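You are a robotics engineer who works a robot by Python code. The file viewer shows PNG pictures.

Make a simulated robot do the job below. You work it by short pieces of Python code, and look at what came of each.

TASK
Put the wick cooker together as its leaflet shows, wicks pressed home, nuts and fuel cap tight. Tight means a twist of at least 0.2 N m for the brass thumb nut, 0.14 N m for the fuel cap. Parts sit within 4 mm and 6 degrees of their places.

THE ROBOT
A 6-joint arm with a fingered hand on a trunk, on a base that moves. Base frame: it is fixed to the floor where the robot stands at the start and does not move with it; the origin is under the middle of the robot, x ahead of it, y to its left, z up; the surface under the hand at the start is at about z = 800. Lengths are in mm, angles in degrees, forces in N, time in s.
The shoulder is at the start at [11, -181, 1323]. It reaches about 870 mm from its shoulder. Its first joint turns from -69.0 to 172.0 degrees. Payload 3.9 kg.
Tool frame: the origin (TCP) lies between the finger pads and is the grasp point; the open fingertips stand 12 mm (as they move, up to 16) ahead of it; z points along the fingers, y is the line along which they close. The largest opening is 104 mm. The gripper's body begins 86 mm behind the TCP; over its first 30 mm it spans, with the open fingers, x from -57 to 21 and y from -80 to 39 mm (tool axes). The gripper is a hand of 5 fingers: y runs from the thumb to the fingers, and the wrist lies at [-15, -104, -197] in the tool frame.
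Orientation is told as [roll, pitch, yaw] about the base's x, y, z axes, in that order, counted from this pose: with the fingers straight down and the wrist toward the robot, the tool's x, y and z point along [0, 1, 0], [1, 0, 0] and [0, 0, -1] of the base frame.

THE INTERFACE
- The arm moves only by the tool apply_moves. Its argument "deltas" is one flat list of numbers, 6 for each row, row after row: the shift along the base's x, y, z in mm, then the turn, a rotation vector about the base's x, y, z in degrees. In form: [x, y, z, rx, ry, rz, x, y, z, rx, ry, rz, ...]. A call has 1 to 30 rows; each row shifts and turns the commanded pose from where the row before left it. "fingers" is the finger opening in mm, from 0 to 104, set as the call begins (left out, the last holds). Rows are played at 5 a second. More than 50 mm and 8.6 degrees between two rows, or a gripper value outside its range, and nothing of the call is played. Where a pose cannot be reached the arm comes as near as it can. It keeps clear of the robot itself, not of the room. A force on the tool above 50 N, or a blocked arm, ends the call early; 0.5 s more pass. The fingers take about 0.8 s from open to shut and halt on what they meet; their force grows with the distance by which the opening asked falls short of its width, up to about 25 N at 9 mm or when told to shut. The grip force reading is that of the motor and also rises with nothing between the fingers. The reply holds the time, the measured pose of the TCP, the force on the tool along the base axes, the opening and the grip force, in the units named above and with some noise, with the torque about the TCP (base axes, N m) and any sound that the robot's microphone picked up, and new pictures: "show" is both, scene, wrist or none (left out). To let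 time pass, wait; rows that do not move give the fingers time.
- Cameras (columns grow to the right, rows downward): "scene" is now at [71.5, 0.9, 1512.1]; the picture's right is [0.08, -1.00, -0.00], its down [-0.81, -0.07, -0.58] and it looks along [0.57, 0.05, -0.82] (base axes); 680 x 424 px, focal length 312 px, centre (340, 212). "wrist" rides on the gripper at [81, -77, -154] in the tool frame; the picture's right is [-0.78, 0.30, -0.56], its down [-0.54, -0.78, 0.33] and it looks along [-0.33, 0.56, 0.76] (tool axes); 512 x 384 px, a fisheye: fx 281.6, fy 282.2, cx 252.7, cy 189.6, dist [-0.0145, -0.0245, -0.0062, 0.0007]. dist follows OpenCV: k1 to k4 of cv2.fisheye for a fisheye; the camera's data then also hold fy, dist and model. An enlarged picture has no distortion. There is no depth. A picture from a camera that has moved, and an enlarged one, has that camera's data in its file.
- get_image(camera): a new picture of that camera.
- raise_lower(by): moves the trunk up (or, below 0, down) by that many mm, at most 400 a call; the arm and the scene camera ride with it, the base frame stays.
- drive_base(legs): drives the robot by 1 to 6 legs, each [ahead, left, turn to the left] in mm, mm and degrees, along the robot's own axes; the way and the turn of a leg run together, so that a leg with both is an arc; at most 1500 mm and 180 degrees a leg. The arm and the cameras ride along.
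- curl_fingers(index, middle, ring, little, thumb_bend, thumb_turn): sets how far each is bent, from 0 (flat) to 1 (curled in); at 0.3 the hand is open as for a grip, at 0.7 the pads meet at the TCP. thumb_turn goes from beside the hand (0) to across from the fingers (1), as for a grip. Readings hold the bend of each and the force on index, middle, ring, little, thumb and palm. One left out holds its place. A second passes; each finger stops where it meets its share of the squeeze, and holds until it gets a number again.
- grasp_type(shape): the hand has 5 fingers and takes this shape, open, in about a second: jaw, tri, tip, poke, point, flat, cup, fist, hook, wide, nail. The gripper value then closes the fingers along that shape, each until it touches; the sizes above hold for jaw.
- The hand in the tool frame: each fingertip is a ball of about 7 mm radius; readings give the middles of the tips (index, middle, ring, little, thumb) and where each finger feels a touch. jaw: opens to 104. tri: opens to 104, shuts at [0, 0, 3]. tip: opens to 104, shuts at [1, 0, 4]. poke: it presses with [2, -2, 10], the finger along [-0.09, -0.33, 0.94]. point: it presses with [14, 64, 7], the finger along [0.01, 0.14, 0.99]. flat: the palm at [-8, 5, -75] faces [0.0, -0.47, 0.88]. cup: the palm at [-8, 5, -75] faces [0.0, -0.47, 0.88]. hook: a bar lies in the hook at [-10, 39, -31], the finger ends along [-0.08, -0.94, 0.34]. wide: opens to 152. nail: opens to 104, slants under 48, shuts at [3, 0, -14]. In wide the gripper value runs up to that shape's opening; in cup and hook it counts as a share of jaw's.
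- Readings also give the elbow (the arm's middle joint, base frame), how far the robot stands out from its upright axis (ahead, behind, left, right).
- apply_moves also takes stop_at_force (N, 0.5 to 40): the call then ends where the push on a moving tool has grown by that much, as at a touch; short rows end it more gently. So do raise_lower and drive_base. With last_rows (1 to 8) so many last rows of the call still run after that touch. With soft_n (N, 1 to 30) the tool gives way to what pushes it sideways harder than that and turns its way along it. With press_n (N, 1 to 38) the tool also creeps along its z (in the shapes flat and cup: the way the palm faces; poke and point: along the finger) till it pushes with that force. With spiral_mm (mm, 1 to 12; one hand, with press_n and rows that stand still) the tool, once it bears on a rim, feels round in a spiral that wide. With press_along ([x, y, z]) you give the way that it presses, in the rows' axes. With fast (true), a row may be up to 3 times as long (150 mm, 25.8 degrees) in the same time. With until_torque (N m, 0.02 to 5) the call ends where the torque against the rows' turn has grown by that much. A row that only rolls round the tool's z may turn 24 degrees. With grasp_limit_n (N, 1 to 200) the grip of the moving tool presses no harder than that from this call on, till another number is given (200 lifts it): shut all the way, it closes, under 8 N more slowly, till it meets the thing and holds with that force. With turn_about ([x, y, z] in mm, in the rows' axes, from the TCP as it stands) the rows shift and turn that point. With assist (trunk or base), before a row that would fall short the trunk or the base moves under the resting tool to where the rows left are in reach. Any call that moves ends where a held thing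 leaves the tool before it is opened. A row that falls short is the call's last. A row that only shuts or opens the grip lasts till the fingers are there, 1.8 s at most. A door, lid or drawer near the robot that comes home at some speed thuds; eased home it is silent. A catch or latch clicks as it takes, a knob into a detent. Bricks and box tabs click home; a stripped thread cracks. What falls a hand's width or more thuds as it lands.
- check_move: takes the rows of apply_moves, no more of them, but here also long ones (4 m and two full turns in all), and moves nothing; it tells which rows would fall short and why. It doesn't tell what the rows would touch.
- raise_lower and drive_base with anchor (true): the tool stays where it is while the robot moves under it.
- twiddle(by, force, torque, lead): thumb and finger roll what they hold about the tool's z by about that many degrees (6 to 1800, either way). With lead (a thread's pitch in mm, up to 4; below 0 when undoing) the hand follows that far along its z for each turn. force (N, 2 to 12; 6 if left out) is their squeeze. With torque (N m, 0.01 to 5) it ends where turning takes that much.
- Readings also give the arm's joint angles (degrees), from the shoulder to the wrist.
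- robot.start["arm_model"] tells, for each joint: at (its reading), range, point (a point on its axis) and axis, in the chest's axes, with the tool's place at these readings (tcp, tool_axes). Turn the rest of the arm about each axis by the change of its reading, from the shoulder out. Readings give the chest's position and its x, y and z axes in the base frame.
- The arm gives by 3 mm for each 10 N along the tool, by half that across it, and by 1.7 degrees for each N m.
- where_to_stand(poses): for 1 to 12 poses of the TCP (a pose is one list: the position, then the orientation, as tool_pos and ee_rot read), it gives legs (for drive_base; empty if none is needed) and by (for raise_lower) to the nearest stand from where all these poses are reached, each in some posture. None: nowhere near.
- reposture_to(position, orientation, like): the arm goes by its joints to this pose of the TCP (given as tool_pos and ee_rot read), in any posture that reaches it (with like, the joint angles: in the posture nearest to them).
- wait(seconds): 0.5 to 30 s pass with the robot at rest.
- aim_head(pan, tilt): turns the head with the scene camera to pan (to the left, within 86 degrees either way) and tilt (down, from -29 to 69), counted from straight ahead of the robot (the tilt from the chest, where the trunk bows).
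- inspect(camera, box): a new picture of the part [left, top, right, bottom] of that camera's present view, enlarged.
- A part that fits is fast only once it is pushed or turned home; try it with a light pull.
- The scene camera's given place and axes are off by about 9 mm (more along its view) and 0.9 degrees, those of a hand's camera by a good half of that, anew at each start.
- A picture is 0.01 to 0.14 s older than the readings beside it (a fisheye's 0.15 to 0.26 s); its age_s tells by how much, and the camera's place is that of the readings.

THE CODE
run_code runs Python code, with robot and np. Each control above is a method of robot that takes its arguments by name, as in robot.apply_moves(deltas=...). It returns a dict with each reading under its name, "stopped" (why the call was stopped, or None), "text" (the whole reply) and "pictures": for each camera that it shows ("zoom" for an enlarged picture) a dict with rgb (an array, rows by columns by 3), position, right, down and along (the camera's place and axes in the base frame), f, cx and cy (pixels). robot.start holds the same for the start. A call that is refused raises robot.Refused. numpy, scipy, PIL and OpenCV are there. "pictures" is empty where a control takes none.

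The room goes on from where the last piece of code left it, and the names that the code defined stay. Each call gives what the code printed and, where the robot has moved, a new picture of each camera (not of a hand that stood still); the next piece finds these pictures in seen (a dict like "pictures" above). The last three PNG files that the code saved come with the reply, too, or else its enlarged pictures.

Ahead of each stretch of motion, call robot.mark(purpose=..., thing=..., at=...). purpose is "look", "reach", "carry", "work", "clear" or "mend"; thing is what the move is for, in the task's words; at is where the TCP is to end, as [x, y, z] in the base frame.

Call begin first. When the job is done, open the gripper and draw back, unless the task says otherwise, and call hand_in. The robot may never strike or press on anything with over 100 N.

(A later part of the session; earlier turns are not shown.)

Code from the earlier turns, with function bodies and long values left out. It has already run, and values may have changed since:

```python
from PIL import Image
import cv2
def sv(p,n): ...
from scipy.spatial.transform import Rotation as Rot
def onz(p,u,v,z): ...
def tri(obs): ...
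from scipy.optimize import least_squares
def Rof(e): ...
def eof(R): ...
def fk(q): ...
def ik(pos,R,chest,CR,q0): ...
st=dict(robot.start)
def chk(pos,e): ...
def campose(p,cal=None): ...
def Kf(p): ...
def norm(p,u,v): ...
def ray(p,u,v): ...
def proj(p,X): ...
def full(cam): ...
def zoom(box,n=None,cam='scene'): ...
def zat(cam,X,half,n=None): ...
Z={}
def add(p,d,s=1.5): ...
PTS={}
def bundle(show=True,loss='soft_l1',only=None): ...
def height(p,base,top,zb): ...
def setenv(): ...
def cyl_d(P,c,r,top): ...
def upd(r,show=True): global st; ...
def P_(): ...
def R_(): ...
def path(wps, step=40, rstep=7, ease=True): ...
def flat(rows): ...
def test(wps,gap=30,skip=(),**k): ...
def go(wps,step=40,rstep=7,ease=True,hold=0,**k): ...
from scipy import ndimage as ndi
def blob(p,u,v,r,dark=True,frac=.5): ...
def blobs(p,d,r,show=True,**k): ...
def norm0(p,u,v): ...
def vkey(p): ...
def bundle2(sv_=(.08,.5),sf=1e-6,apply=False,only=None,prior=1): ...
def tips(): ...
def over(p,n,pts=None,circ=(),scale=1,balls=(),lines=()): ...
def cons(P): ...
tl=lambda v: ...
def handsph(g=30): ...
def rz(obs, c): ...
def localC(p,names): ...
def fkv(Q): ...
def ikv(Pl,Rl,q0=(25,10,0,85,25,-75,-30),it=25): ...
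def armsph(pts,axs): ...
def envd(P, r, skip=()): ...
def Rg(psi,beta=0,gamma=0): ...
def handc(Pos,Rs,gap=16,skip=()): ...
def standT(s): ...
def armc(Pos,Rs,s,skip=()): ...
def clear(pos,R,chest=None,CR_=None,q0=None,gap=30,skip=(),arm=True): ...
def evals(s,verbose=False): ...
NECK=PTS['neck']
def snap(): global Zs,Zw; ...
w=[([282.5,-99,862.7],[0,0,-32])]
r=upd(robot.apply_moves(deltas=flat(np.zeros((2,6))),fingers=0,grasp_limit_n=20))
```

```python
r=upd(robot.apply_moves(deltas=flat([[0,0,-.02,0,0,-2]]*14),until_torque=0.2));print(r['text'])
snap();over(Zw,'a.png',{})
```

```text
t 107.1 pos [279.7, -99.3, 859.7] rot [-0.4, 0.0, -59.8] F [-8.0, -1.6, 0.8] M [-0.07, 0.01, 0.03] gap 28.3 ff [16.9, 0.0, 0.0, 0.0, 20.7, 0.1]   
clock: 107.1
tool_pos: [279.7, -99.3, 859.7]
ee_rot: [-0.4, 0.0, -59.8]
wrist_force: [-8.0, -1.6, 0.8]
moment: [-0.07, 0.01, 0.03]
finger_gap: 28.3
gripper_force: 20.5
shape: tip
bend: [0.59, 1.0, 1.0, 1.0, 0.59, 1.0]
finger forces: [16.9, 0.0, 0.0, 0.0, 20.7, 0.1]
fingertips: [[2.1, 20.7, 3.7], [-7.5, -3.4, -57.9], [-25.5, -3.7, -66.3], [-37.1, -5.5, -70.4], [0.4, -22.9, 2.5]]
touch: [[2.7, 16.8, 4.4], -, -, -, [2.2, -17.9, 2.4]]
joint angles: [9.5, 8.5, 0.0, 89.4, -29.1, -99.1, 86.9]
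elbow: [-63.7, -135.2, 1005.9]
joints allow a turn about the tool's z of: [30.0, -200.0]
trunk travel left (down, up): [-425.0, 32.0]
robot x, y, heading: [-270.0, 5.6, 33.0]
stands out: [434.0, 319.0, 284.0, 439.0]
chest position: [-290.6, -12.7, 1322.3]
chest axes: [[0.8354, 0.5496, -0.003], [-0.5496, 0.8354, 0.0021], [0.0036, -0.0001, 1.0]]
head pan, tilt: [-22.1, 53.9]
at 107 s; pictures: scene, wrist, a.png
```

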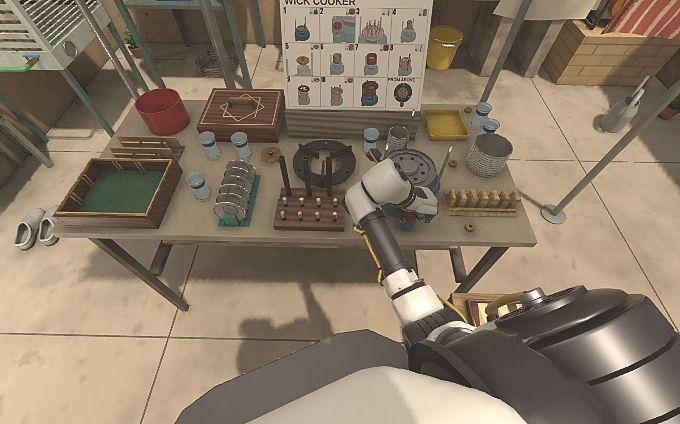

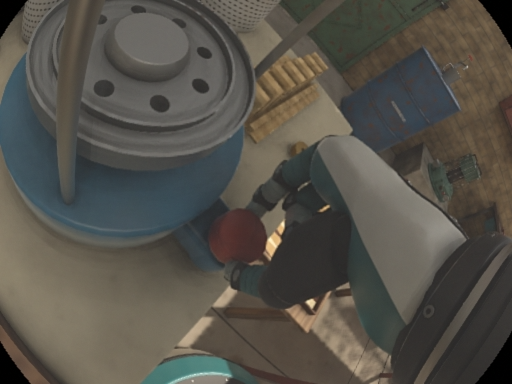

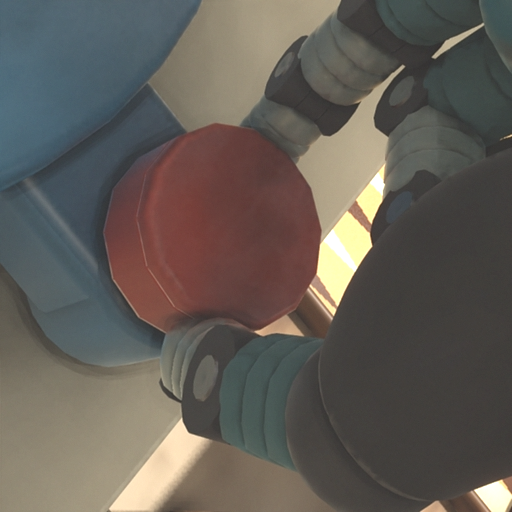

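```python
def redmask(p,u,v):
    a=ndi.gaussian_filter(p['rgb'].astype(float),(1,1,0));m=(a[...,0]>1.33*a[...,1])&(a[...,0]>1.1*a[...,2])
    m=ndi.binary_opening(m,iterations=2);L,_=ndi.label(m);return ndi.binary_fill_holes(L==L[int(v),int(u)])
def fitcap(p,c0,R=None,zfix=None,skip=(70,135)):
    m=redmask(p,*proj(p,c0));vv,uu=np.nonzero(m)
    th=np.radians([t for t in range(0,360,6) if not skip[0]<t<skip[1]]);D=np.c_[np.cos(th),np.sin(th)]
    h=(np.c_[uu,vv]@D.T).max(0)+.5;a=np.linspace(0,2*np.pi,72);U=np.c_[np.cos(a),np.sin(a),0*a]
    def un(x): return (np.r_[x[:2],zfix],x[2]) if R is None else (x,R)
    def f(x):
        c,r=un(x);Q=np.r_[c+(r-1.5)*U,c-[0,0,2]+r*U,c-[0,0,13.5]+r*U];return (proj(p,Q)@D.T).max(0)-h
    s=least_squares(f,np.r_[c0[:2],19] if R is None else c0,loss='soft_l1');return un(s.x),np.std(s.fun)
print(fitcap(Z['w3a'],np.array([591,-158.5,814]),zfix=814,skip=(0,0)),fitcap(Z['w2a'],np.array([591,-158.5,814]),zfix=814,skip=(0,0)))
Rc=fitcap(Z['w3a'],np.array([591,-158.5,814]),zfix=814,skip=(0,0))[0][1]
(c,_),e=fitcap(Zw,P_()+[3,2,1],R=Rc);print(c,e,R_().T@(c-P_()))
(c2,_),e=fitcap(Z['w4a'],np.array([589.6,-159.5,875]),R=Rc);print('first grip',Rof([.2,0,65]).T@(c2-[589.6,-159.5,873.1]),e)
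p=zoom([20,0,260,220],None,'wrist');over(p,'a.png');over(Zw,'b.png',{},circ=[(c-[0,0,2],Rc),(c-[0,0,13.5],Rc)],scale=2)
```

```text
((array([ 593.2, -156.4,  814. ]), np.float64(19.6974087393357)), np.float64(3.617191534628809)) ((array([ 594.2, -158.2,  814. ]), np.float64(19.51923726617624)), np.float64(1.5896968981062656))
[282.6 -99.2 865.1] 2.79792986372667 [ 2.5  1.4 -5.4]
first grip [ 1.4  1.1 -4.8] 2.0628339344271196
at 107 s; pictures: a.png, b.png
```

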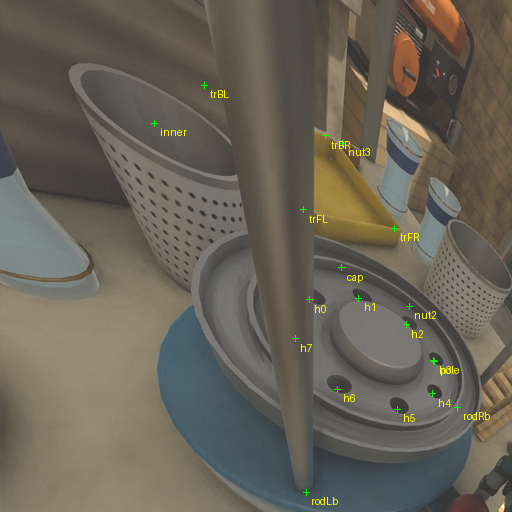

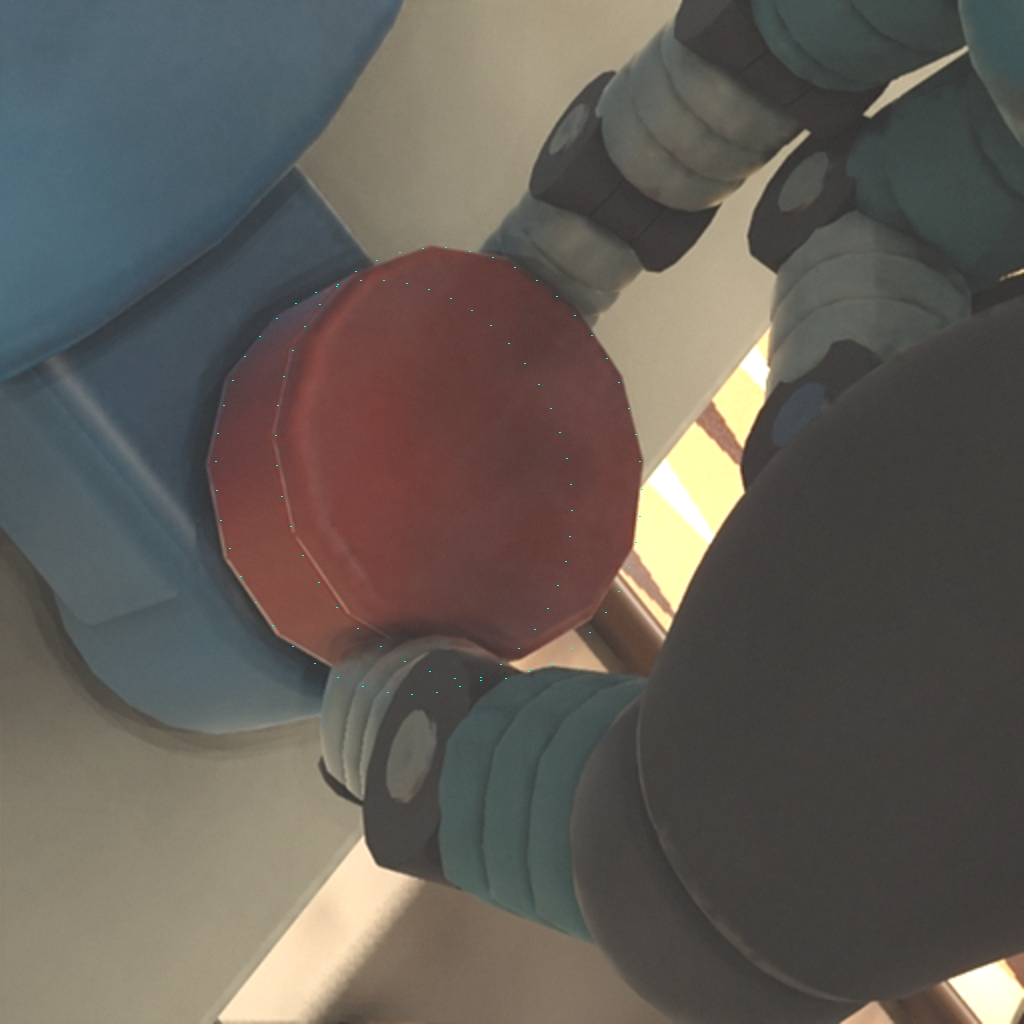

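```python
cc=np.array([281.8,-99.3])
r=upd(robot.apply_moves(deltas=flat(np.zeros((2,6))),fingers=46,grasp_limit_n=14))
w=[([*cc,871],[0,0,-50]),([*cc,874],[0,0,0]),([*cc,871],[0,0,45]),([*cc,862],[0,0,56])]
ok,c=test(w,gap=46,rstep=8)
if ok:
    go(w,rstep=8,hold=2)
    snap();(c,_),e=fitcap(Zw,P_()+[0,0,4],R=Rc);print(c,e,R_().T@(c-P_()))
    over(Zw,'b.png',{},circ=[(c-[0,0,2],Rc),(c-[0,0,13.5],Rc)],balls=[(t,7) for t in tips()[::4]])
```

```text
t 108.9 pos [280.0, -99.4, 860.0] rot [-0.2, 0.1, -59.8] F [-0.3, -0.6, 0.7] M [0.02, 0.01, -0.02] gap 46.3 ff [0.1, 0.0, 0.0, 0.0, 0.0, 0.0]   
16 rows; every row is in reach ; clear [(2, 'tank', 'hand0'), (3, 'burner', 'hand6'), (8, 'burner', 'hand27'), (11, 'burner', 'hand20')] q [-11.  47.   0. 105.  55. -53. -15.]
t 112.8 pos [283.5, -99.0, 861.5] rot [0.1, -0.1, 55.7] F [-0.5, -0.5, -0.3] M [0.03, 0.02, -0.03] gap 46.6 ff [0.1, 0.0, 0.1, 0.0, 0.1, 0.1]   
[286.5 -95.9 864. ] 2.260113165502907 [-0.7  4.2 -2.5]
at 113 s; pictures: scene, wrist, b.png
```

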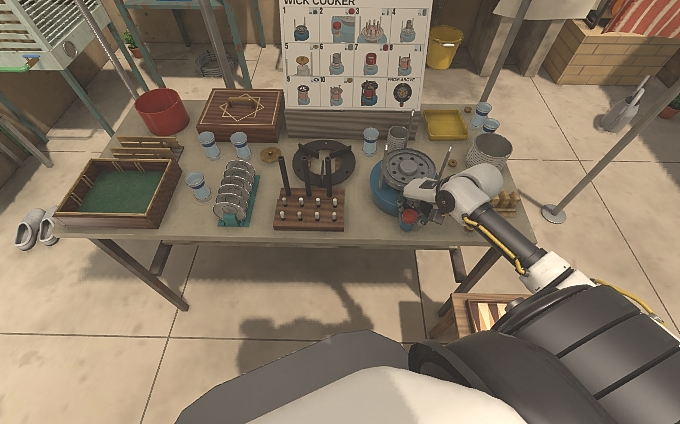

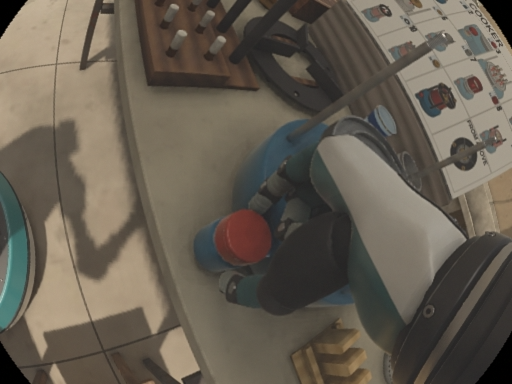

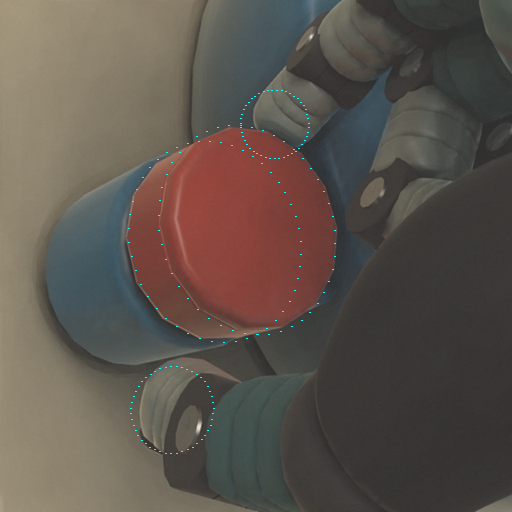

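```python
Z['s8a']=zoom([355,130,470,240]);p=Z['s8a']
over(p,'a.png',scale=2,balls=[(t,7) for t in tips()[::4]],circ=[([*NECK[:2],862.5],19.3),([*NECK[:2],850],19.3)])
bb=blobs(p,{n:proj(p,PTS[n]) for n in ('h0','h1','h2','h6','h7')},7,show=False)
for n,uv in bb.items(): print(n,onz(p,*uv,PTS[n][2])-PTS[n])
for n,r_ in (('nut1',4),('pl1',5)):
    uv=blob(p,*proj(p,PTS[n]),r_)[0];print(n,onz(p,*uv,PTS[n][2])-PTS[n])
p=Z['s6a'];bb=blobs(p,{n:proj(p,PTS[n]) for n in ('h0','h1','h2','h6','h7')},7,show=False)
for n,uv in bb.items(): print('before',n,onz(p,*uv,PTS[n][2])-PTS[n])
z0={'scene':np.zeros(6),'wrist':np.zeros(6)};o,Rcam=campose(Zw,z0)
with np.printoptions(precision=4): print(R_().T@(o-P_()),R_().T@Rcam)
pf=zoom([240,180,300,240],None,'wrist');over(pf,'b.png',{},balls=[(t,7) for t in tips()[::4]]);print(st['fingertips'])
pg=zoom([200,255,260,315],None,'wrist');over(pg,'c.png',{},balls=[(t,7) for t in tips()[::4]])
```

```text
h0 [3.5 2.4 0. ]
h1 [3.1 2.5 0. ]
h2 [3.1 2.5 0. ]
h6 [3.4 2.6 0. ]
h7 [3.5 2.6 0. ]
nut1 [ 1.9 -0.2  0. ]
pl1 [0.8 0.7 0. ]
before h0 [0.9 0.6 0. ]
before h1 [0.8 0.6 0. ]
before h2 [0.9 0.7 0. ]
before h6 [0.6 0.6 0. ]
before h7 [0.6 0.6 0. ]
[  81.1865  -77.1983 -155.4935] [[-0.7763 -0.5348 -0.3335]
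 [ 0.2966 -0.7769  0.5554]
 [-0.5562  0.3322  0.7618]]
[[-0.7, 29.5, 4.8], [-8.0, -3.7, -48.0], [-24.4, -6.7, -55.3], [-36.2, -7.7, -61.5], [0.0, -31.0, 3.7]]
at 113 s; pictures: a.png, b.png, c.png
```

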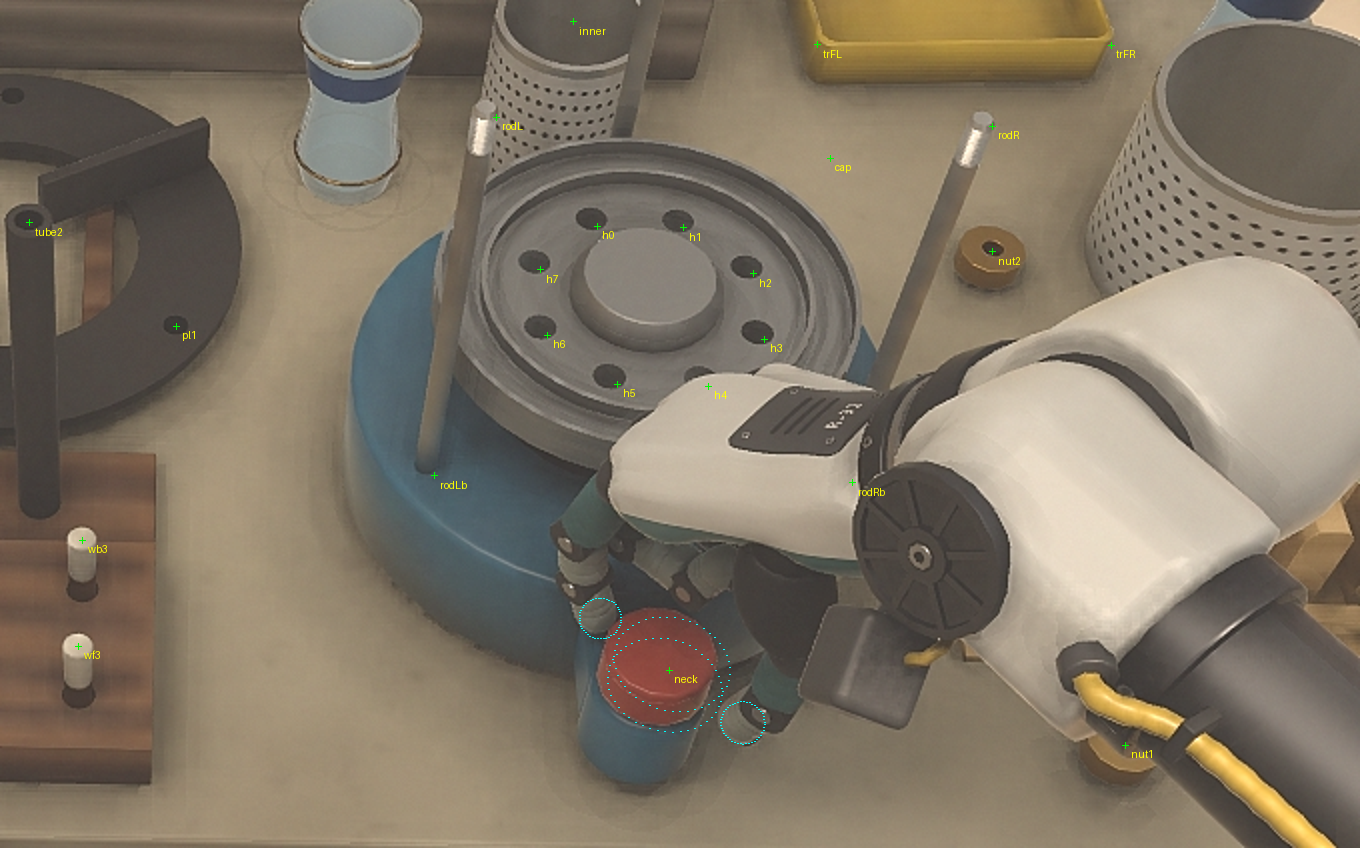

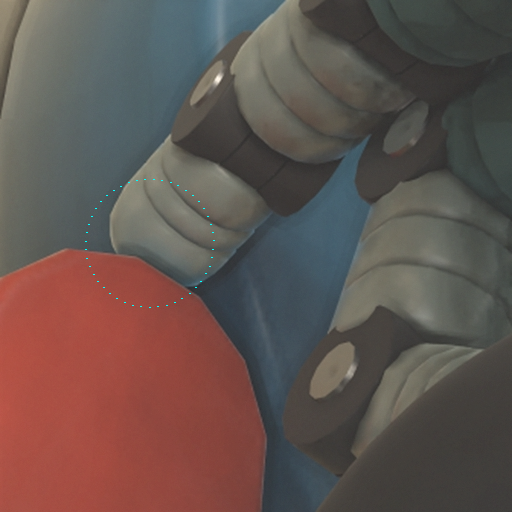

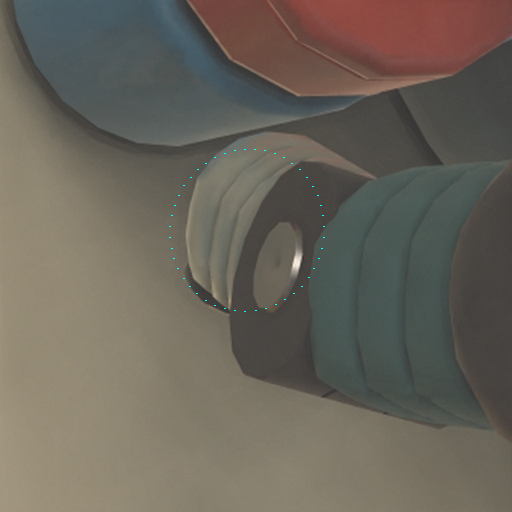

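```python
PAIRS=[(Z['w0a'],[441.2,-403.4,1065.3],[.1,0,0]),(Z['w1a'],[521.5,-248.5,1071.4],[-.1,.1,45]),(Z['w2a'],[588.6,-157.2,868.9],[-.1,-.2,65.1]),(Z['w3a'],[592.9,-157.3,812.8],[.2,-.1,65]),(Z['w4a'],[589.6,-159.5,873.1],[.2,0,65]),(Z['w6a'],[330.4,-46.5,1074.6],[-.2,0,48.2]),(Z['w7a'],[282.5,-102.3,862.7],[-.8,-1,-71.1]),(Zw,st['tool_pos'],st['ee_rot'])]
def mount():
    global MP,MR
    A=[(Rof(e).T@(campose(p,z0)[0]-t),Rof(e).T@campose(p,z0)[1]) for p,t,e in PAIRS]
    MP=np.mean([a[0] for a in A],0);MR=Rot.from_matrix([a[1] for a in A]).mean().as_matrix()
    return MP,np.std([a[0] for a in A],0),np.std([Rot.from_matrix(MR.T@a[1]).as_rotvec(degrees=True) for a in A],0).round(3).tolist()
print(mount())
def intool(p): return {**p,'position':MP,'right':MR[:,0],'down':MR[:,1],'along':MR[:,2]}
def camtcp(p):
    o,Rm=campose(p,z0);Rt=Rm@MR.T;return o-Rt@MP,Rt
ft=np.array(st['fingertips']);over(intool(pf),'b.png',{},balls=[(ft[0],7),([0,30.3,3.9],7)]);over(intool(pg),'c.png',{},balls=[(ft[4],7),([0,-30.8,3],7)])
r=upd(robot.apply_moves(deltas=flat([[2,2.3,.3,0,0,0]])))
r=upd(robot.apply_moves(deltas=flat(np.zeros((2,6))),fingers=0,grasp_limit_n=14));print(r['fingertips'],r.get('touch'),r.get('mean force'))
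try:
    r=upd(robot.apply_moves(deltas=flat([[0,0,-.03,0,0,-4]]*28),until_torque=0.2,soft_n=2));print(r['text'])
except robot.Refused as e: print('refused',e)
snap();over(Zw,'a.png',{})
```

```text
(array([  81.5,  -77.1, -154.5]), array([0.8, 0.4, 1.1]), [0.09, 0.098, 0.047])
t 113.3 pos [284.6, -97.7, 862.3] rot [0.3, 0.0, 55.6] F [0.4, -0.8, 0.5] M [0.02, 0.01, 0.01] gap 46.6 ff [0.0, 0.0, 0.0, 0.0, 0.0, 0.0]   
t 115.7 pos [284.5, -97.8, 861.5] rot [0.2, -0.1, 55.7] F [0.4, 0.6, -2.6] M [0.0, 0.02, 0.05] gap 33.7 ff [12.1, 0.1, 0.0, 0.0, 11.6, 0.0]   
[[0.5, 21.5, 3.3], [-7.8, -3.3, -57.9], [-25.3, -4.7, -65.2], [-36.9, -6.2, -70.4], [-0.4, -23.1, 2.3]] [[-0.2, 19.1, 0.6], None, None, None, [-0.2, -19.1, 1.2]] [0.42, 0.22, -0.13]
t 121.7 pos [284.0, -97.0, 861.1] rot [-0.2, 0.0, -56.1] F [0.2, -0.4, -1.8] M [-0.04, 0.01, -0.01] gap 32.5 ff [13.2, 0.0, 0.0, 0.0, 11.9, 0.1]   
clock: 121.7
tool_pos: [284.0, -97.0, 861.1]
ee_rot: [-0.2, 0.0, -56.1]
wrist_force: [0.2, -0.4, -1.8]
moment: [-0.04, 0.01, -0.01]
finger_gap: 32.5
gripper_force: 13.6
shape: tip
bend: [0.58, 1.0, 1.0, 1.0, 0.57, 1.0]
finger forces: [13.2, 0.0, 0.0, 0.0, 11.9, 0.1]
fingertips: [[0.5, 21.5, 3.3], [-7.4, -3.1, -58.9], [-25.3, -4.7, -65.2], [-36.9, -6.2, -70.4], [-0.5, -23.2, 3.4]]
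touch: [[-0.4, 18.1, 2.3], -, -, -, [0.1, -18.9, 0.9]]
joint angles: [8.8, 8.6, 0.0, 90.5, -28.9, -97.1, 84.1]
elbow: [-66.5, -135.6, 1004.3]
joints allow a turn about the tool's z of: [30.0, -200.0]
trunk travel left (down, up): [-425.0, 32.0]
robot x, y, heading: [-270.0, 5.6, 33.0]
stands out: [431.0, 319.0, 284.0, 439.0]
chest position: [-289.3, -10.5, 1321.7]
chest axes: [[0.8354, 0.5497, -0.0044], [-0.5497, 0.8354, 0.0029], [0.0053, 0.0001, 1.0]]
head pan, tilt: [-22.1, 53.9]
at 122 s; pictures: scene, wrist, b.png, c.png, a.png
```

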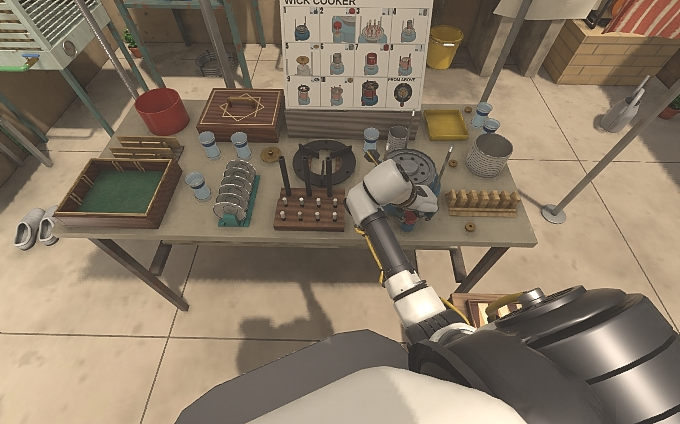

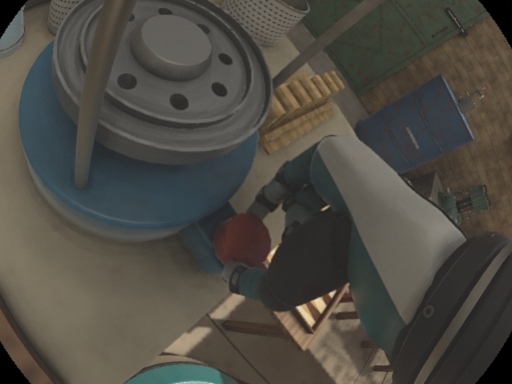

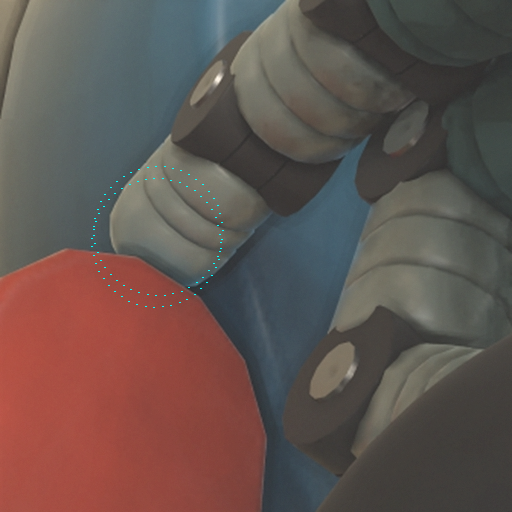

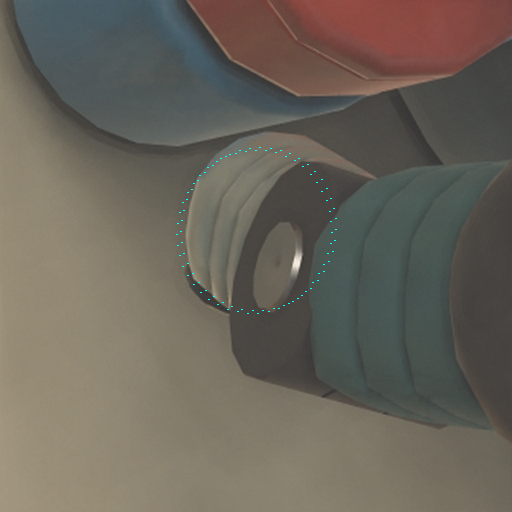

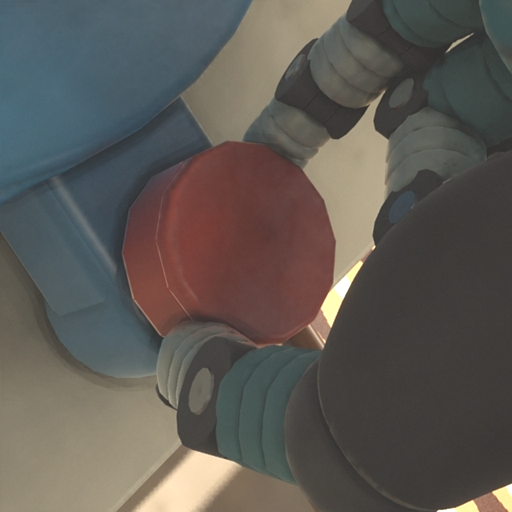

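```python
def capstroke():
    upd(robot.apply_moves(deltas=flat(np.zeros((1,6))),fingers=46))
    n=14;dz=[5,4,1]+[0]*8+[-1,-4,-5.5]
    upd(robot.apply_moves(deltas=flat([[0,0,dz[i],0,0,(56-st['ee_rot'][2])/n] for i in range(n)]+[[0]*6])))
    r=upd(robot.apply_moves(deltas=flat(np.zeros((1,6))),fingers=0,grasp_limit_n=14));print(r.get('touch'))
    r=upd(robot.apply_moves(deltas=flat([[0,0,-.04,0,0,-4]]*28),until_torque=0.2,soft_n=2));return r
r=capstroke();print(r['text']);snap();over(Zw,'a.png',{})
```

```text
t 123.8 pos [282.4, -96.4, 862.6] rot [-0.1, 0.1, -56.2] F [0.6, 0.1, 0.2] M [0.0, 0.01, 0.03] gap 46.6 ff [0.0, 0.0, 0.0, 0.1, 0.1, 0.0]   
t 127.0 pos [284.0, -99.9, 860.7] rot [-0.2, -0.1, 56.3] F [0.3, -0.3, 0.1] M [0.02, -0.02, 0.01] gap 46.8 ff [0.0, 0.1, 0.0, 0.0, 0.1, 0.1]   
t 128.6 pos [284.2, -99.9, 860.5] rot [-0.1, -0.2, 56.1] F [0.5, 0.6, 0.3] M [0.05, -0.02, -0.01] gap 31.6 ff [12.9, 0.0, 0.0, 0.0, 12.4, 0.0]   
[[-0.1, 19.8, 2.0], None, None, None, [1.7, -16.6, 2.2]]
t 134.6 pos [283.8, -98.1, 861.2] rot [-0.1, -0.1, -56.0] F [-0.2, 1.8, 0.4] M [0.01, -0.02, 0.04] gap 29.8 ff [12.6, 0.0, 0.1, 0.0, 13.4, 0.0]   
clock: 134.6
tool_pos: [283.8, -98.1, 861.2]
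ee_rot: [-0.1, -0.1, -56.0]
wrist_force: [-0.2, 1.8, 0.4]
moment: [0.01, -0.02, 0.04]
finger_gap: 29.8
gripper_force: 13.8
shape: tip
bend: [0.58, 1.0, 1.0, 1.0, 0.59, 1.0]
finger forces: [12.6, 0.0, 0.1, 0.0, 13.4, 0.0]
fingertips: [[0.7, 21.5, 4.2], [-7.7, -2.2, -59.5], [-25.0, -3.5, -65.9], [-37.5, -5.0, -69.5], [1.1, -23.0, 2.9]]
touch: [[-1.0, 19.6, 3.2], -, -, -, [2.0, -18.7, 2.5]]
joint angles: [8.7, 8.6, 0.0, 90.5, -28.9, -96.9, 84.0]
elbow: [-64.3, -136.0, 1003.4]
joints allow a turn about the tool's z of: [40.0, -200.0]
trunk travel left (down, up): [-425.0, 32.0]
robot x, y, heading: [-270.0, 5.6, 33.0]
stands out: [431.0, 319.0, 284.0, 439.0]
chest position: [-290.7, -10.7, 1322.9]
chest axes: [[0.8354, 0.5496, -0.0044], [-0.5496, 0.8354, 0.0024], [0.005, 0.0004, 1.0]]
head pan, tilt: [-22.1, 53.9]
at 135 s; pictures: scene, wrist, a.png
```

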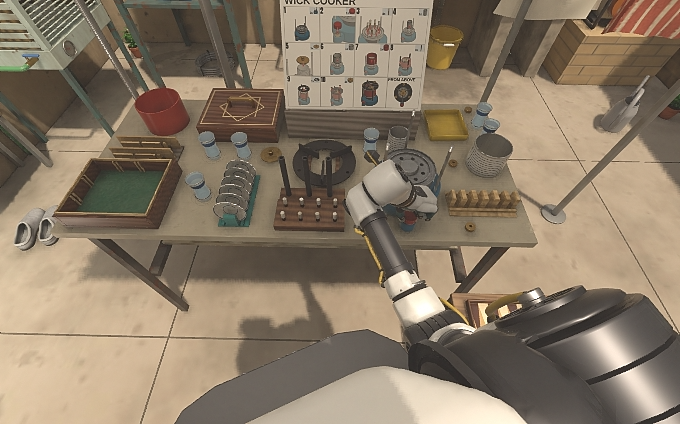

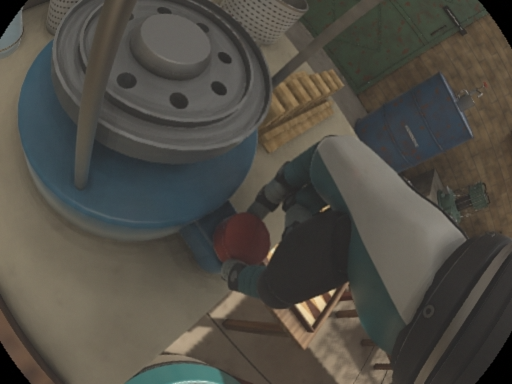

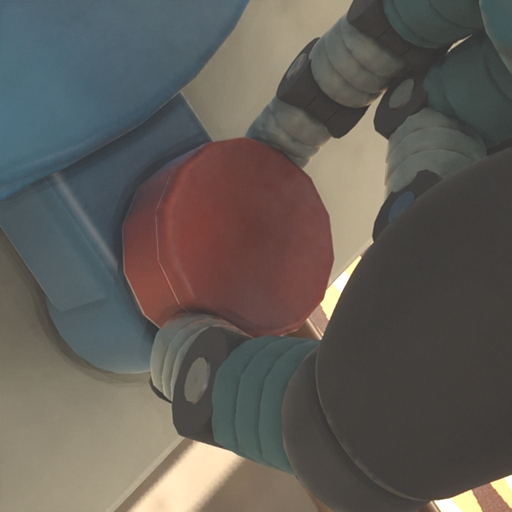

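```python
import glob,os
fs=sorted(glob.glob('*_zoom.png'),key=os.path.getmtime);print(fs[-8:])
A=np.array(Image.open(fs[-4]).convert('RGB'));B=Zw['rgb'];print(A.shape,B.shape)
def shift(A,B,box,m=12):
    x0,y0,x1,y1=box;g=lambda a:ndi.gaussian_gradient_magnitude(a.astype(np.float32).mean(2),1.2)
    s=cv2.matchTemplate(g(B)[y0-m:y1+m,x0-m:x1+m],g(A)[y0:y1,x0:x1],cv2.TM_CCOEFF_NORMED);j,i=np.unravel_index(s.argmax(),s.shape)
    f=lambda a,b,c:.5*(a-c)/(a-2*b+c)
    return round(i-m+f(*s[j,i-1:i+2]),2),round(j-m+f(*s[j-1:j+2,i]),2),round(float(s.max()),2)
print('block',shift(A,B,(15,170,110,340)),shift(A,B,(130,60,220,135)))
mA=redmask({'rgb':A},240,240);mB=redmask({'rgb':B},240,240)
for t in (0,-45,-90,-135,180,150):
    v=[]
    for m in(mA,mB):
        vv,uu=np.nonzero(m);th=np.radians(np.arange(t-14,t+15,2));v.append((np.c_[uu,vv]@np.array([np.cos(th),np.sin(th)])).max(0).mean())
    print(t,round(v[1]-v[0],2))
Image.fromarray(np.clip(np.c_[A[100:400,20:350].transpose(0,2,1),B[100:400,20:350].transpose(0,2,1)].transpose(0,2,1)*1.6,0,255).astype(np.uint8)).resize((1320,600)).save('a.png')
```

```text
[]
Traceback (most recent call last):
  File "code52", line 4, in <module>
    A=np.array(Image.open(fs[-4]).convert('RGB'));B=Zw['rgb'];print(A.shape,B.shape)
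                          ~~^^^^
IndexError: list index out of range
at 135 s; pictures: none, as the robot has not moved
```

```python
Z['cap2']=Zw
def shift(A,B,box,m=12):
    x0,y0,x1,y1=box;g=lambda a:ndi.gaussian_gradient_magnitude(a.astype(np.float32).mean(2),1.2)
    s=cv2.matchTemplate(g(B)[y0-m:y1+m,x0-m:x1+m],g(A)[y0:y1,x0:x1],cv2.TM_CCOEFF_NORMED);j,i=np.unravel_index(s.argmax(),s.shape)
    f=lambda a,b,c:.5*(a-c)/(a-2*b+c)
    return round(i-m+f(*s[j,i-1:i+2]),2),round(j-m+f(*s[j-1:j+2,i]),2),round(float(s.max()),2)
upd(robot.apply_moves(deltas=flat(np.zeros((1,6))),fingers=46))
n=14;dz=[5,4,1]+[0]*8+[-1,-4,-5.5]
upd(robot.apply_moves(deltas=flat([[.05,.1,dz[i],0,0,8] for i in range(n)]+[[0]*6])))
Z['s9a']=zoom([355,130,470,240]);A=Z['s8a']['rgb'];B=Z['s9a']['rgb']
print('burner',shift(A,B,(250,80,420,175)),'block',shift(A,B,(285,366,350,398)),'cap',shift(A,B,(296,318,345,366)))
Image.fromarray(np.clip(np.concatenate([A[290:400,270:380],B[290:400,270:380]],1)*1.5,0,255).astype(np.uint8)).resize((1320,660),Image.BICUBIC).save('a.png')
snap();Z['cap3']=Zw;over(Zw,'b.png',{},scale=2);over(Zs,'c.png',{},scale=2)
```

```text
t 135.9 pos [282.9, -98.8, 860.8] rot [-0.2, 0.0, -56.1] F [-0.9, -0.2, -0.4] M [0.03, -0.01, -0.05] gap 45.6 ff [0.0, 0.1, 0.0, 0.0, 0.0, 0.0]   
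t 139.5 pos [284.2, -96.3, 861.3] rot [0.1, 0.0, 56.0] F [0.2, 0.7, -1.4] M [0.01, 0.01, 0.03] gap 45.6 ff [0.0, 0.0, 0.1, 0.0, 0.0, 0.0]   
burner (np.float64(0.11), np.float64(0.0), 0.99) block (np.float64(0.01), np.float64(0.09), 0.98) cap (np.float64(-0.46), np.float64(1.64), 0.8)
at 139 s; pictures: scene, wrist, a.png, b.png, c.png
```

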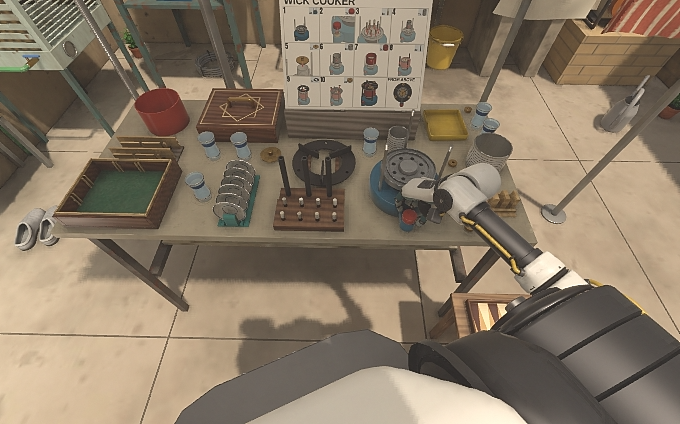

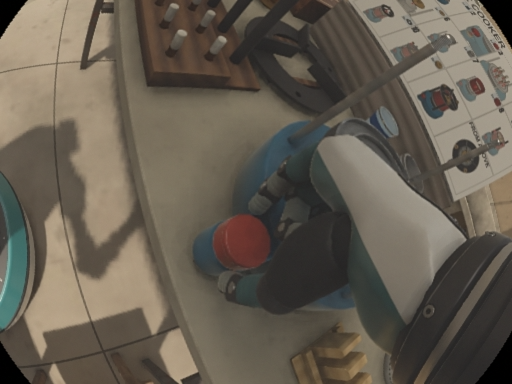

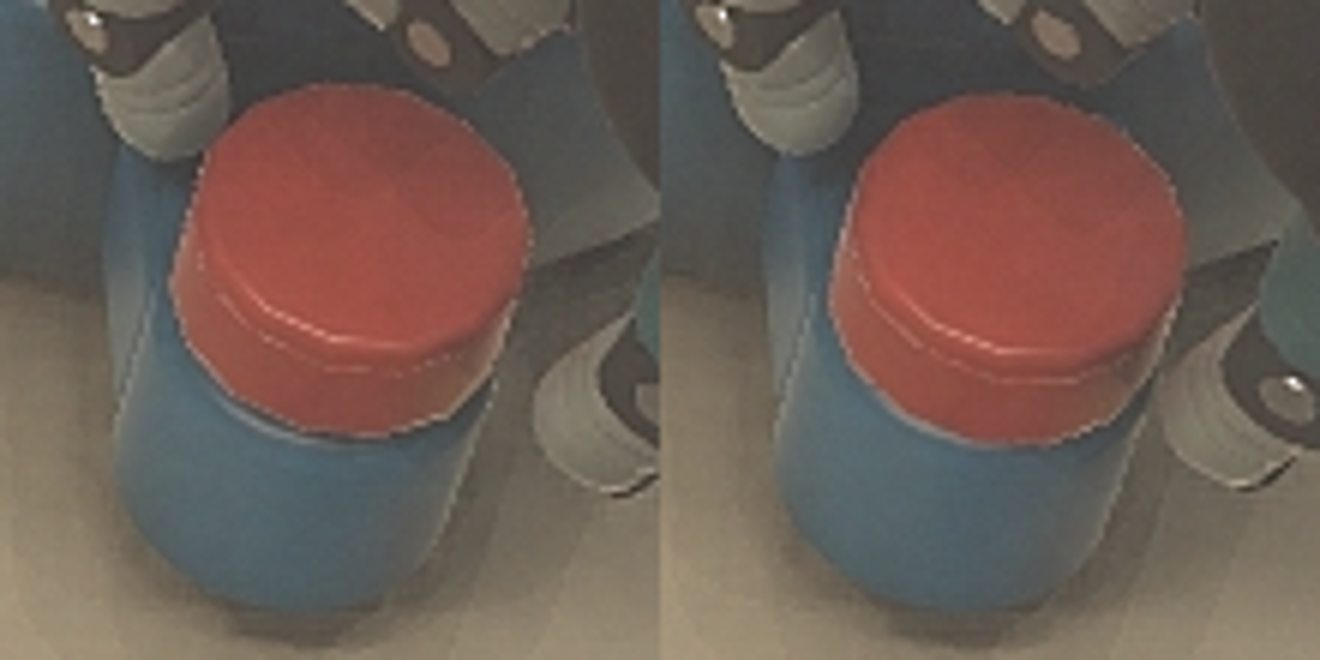

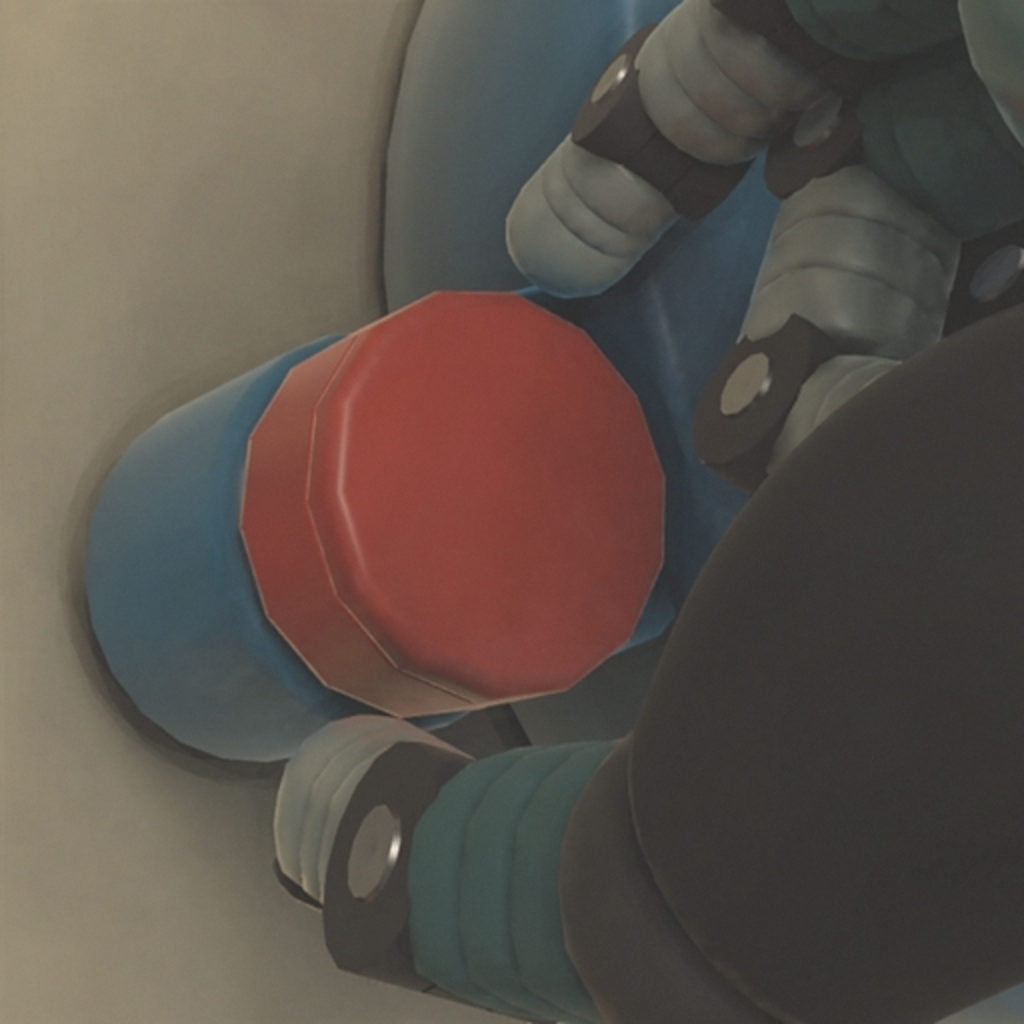

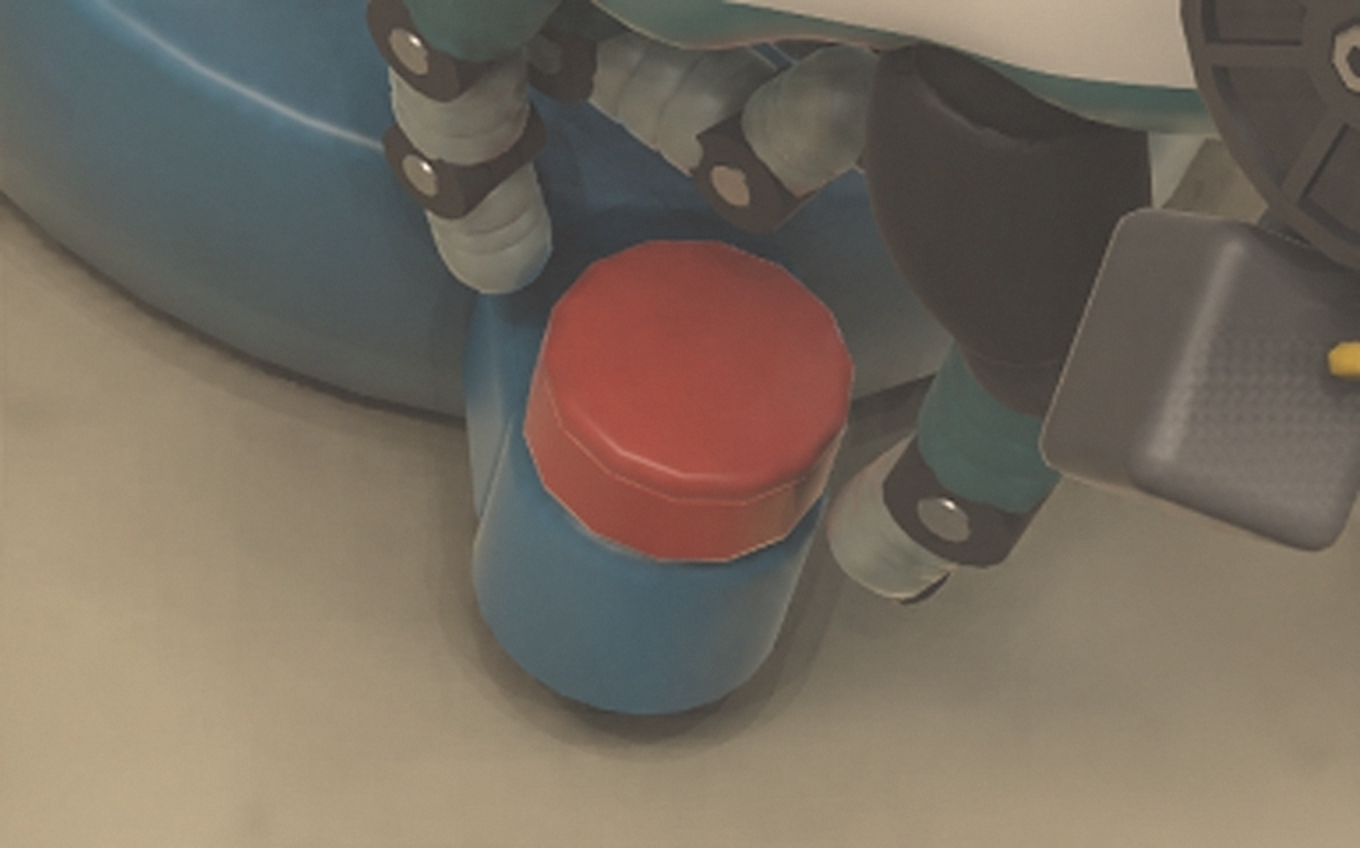

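```python
r=upd(robot.apply_moves(deltas=flat([[.3,-.8,-.5,0,0,0],[0]*6]),fingers=0,grasp_limit_n=16));print(r.get('touch'))
r=upd(robot.apply_moves(deltas=flat([[0,0,-.03,0,0,-3.7]]*30),until_torque=0.2,soft_n=2));print(r['text'])
```

```text
t 141.0 pos [285.7, -97.6, 859.2] rot [0.2, 0.0, 55.9] F [0.4, -2.3, 0.6] M [0.03, -0.03, -0.04] gap 30.7 ff [14.2, 0.0, 0.0, 0.1, 15.5, 0.0]   
[[1.3, 18.2, 3.7], None, None, None, [0.2, -19.7, 0.8]]
t 145.6 pos [284.5, -98.3, 859.6] rot [0.4, -0.2, 3.5] F [-0.2, -0.4, 0.0] M [0.02, -0.05, 0.14] gap 29.0 ff [15.8, 0.1, 0.0, 0.1, 15.7, 0.0] STOP stopped in row 15: the torque grew by the amount asked; the commanded pose is now the measured one 
clock: 145.6
tool_pos: [284.5, -98.3, 859.6]
ee_rot: [0.4, -0.2, 3.5]
wrist_force: [-0.2, -0.4, 0.0]
moment: [0.02, -0.05, 0.14]
finger_gap: 29.0
gripper_force: 15.9
shape: tip
bend: [0.59, 1.0, 1.0, 1.0, 0.59, 1.0]
finger forces: [15.8, 0.1, 0.0, 0.1, 15.7, 0.0]
fingertips: [[1.6, 21.1, 3.9], [-9.0, -2.3, -59.4], [-25.4, -4.5, -65.9], [-36.6, -4.6, -71.2], [1.0, -23.4, 2.3]]
touch: [[1.9, 18.3, 3.2], -, -, -, [0.5, -18.8, 0.3]]
joint angles: [-7.8, 24.4, 0.0, 107.0, 1.4, -67.7, 40.0]
elbow: [-94.7, -260.7, 1020.8]
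joints allow a turn about the tool's z of: [100.0, -140.0]
trunk travel left (down, up): [-425.0, 32.0]
robot x, y, heading: [-270.0, 5.5, 33.0]
stands out: [451.0, 319.0, 284.0, 458.0]
chest position: [-291.0, -11.7, 1322.0]
chest axes: [[0.8355, 0.5495, -0.0029], [-0.5495, 0.8355, 0.0033], [0.0043, -0.0012, 1.0]]
head pan, tilt: [-22.1, 53.9]
stopped in row 15: the torque grew by the amount asked; the commanded pose is now the measured one
at 146 s; pictures: scene, wrist
```

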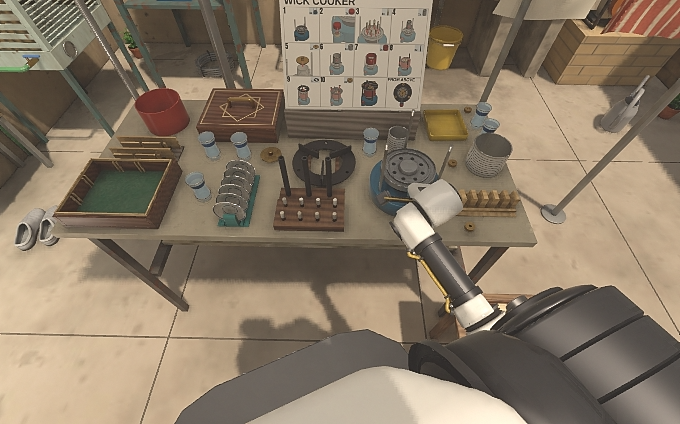

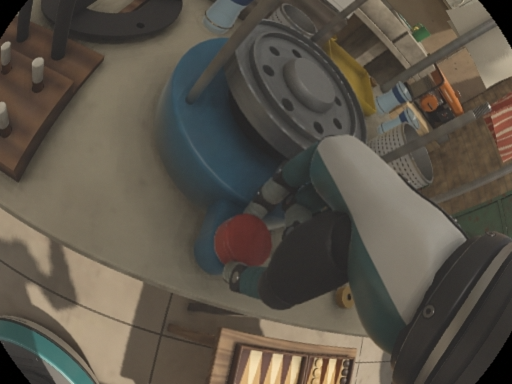

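```python
for i in range(5):
    r=upd(robot.apply_moves(deltas=flat([[0,0,0,0,0,-1],[0,0,0,0,0,-1],[0]*6])))
    print(r.get('touch'))
    if r['moment'][2]>=0.205: break
print(r['text'])
```

```text
t 147.0 pos [284.8, -98.3, 859.5] rot [0.5, -0.3, 1.7] F [-2.7, -1.8, -0.2] M [-0.01, -0.02, 0.23] gap 28.9 ff [13.7, 0.0, 0.0, 0.0, 17.1, 0.1]   
[[2.3, 17.3, 2.9], None, None, None, [1.0, -18.9, 0.8]]
clock: 147.0
tool_pos: [284.8, -98.3, 859.5]
ee_rot: [0.5, -0.3, 1.7]
wrist_force: [-2.7, -1.8, -0.2]
moment: [-0.01, -0.02, 0.23]
finger_gap: 28.9
gripper_force: 16.3
shape: tip
bend: [0.59, 1.0, 1.0, 1.0, 0.59, 1.0]
finger forces: [13.7, 0.0, 0.0, 0.0, 17.1, 0.1]
fingertips: [[2.0, 21.1, 4.1], [-9.0, -2.3, -59.4], [-25.4, -4.5, -65.9], [-36.6, -4.6, -71.2], [0.4, -23.0, 2.8]]
touch: [[2.3, 17.3, 2.9], -, -, -, [1.0, -18.9, 0.8]]
joint angles: [-7.6, 23.8, 0.0, 106.8, 0.1, -68.2, 41.5]
elbow: [-97.4, -254.5, 1017.6]
joints allow a turn about the tool's z of: [90.0, -140.0]
trunk travel left (down, up): [-425.0, 32.0]
robot x, y, heading: [-270.0, 5.6, 33.0]
stands out: [451.0, 319.0, 284.0, 458.0]
chest position: [-291.0, -11.2, 1321.9]
chest axes: [[0.8354, 0.5496, -0.0031], [-0.5496, 0.8354, 0.0031], [0.0043, -0.0008, 1.0]]
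head pan, tilt: [-22.1, 53.9]
at 147 s; pictures: scene, wrist
```

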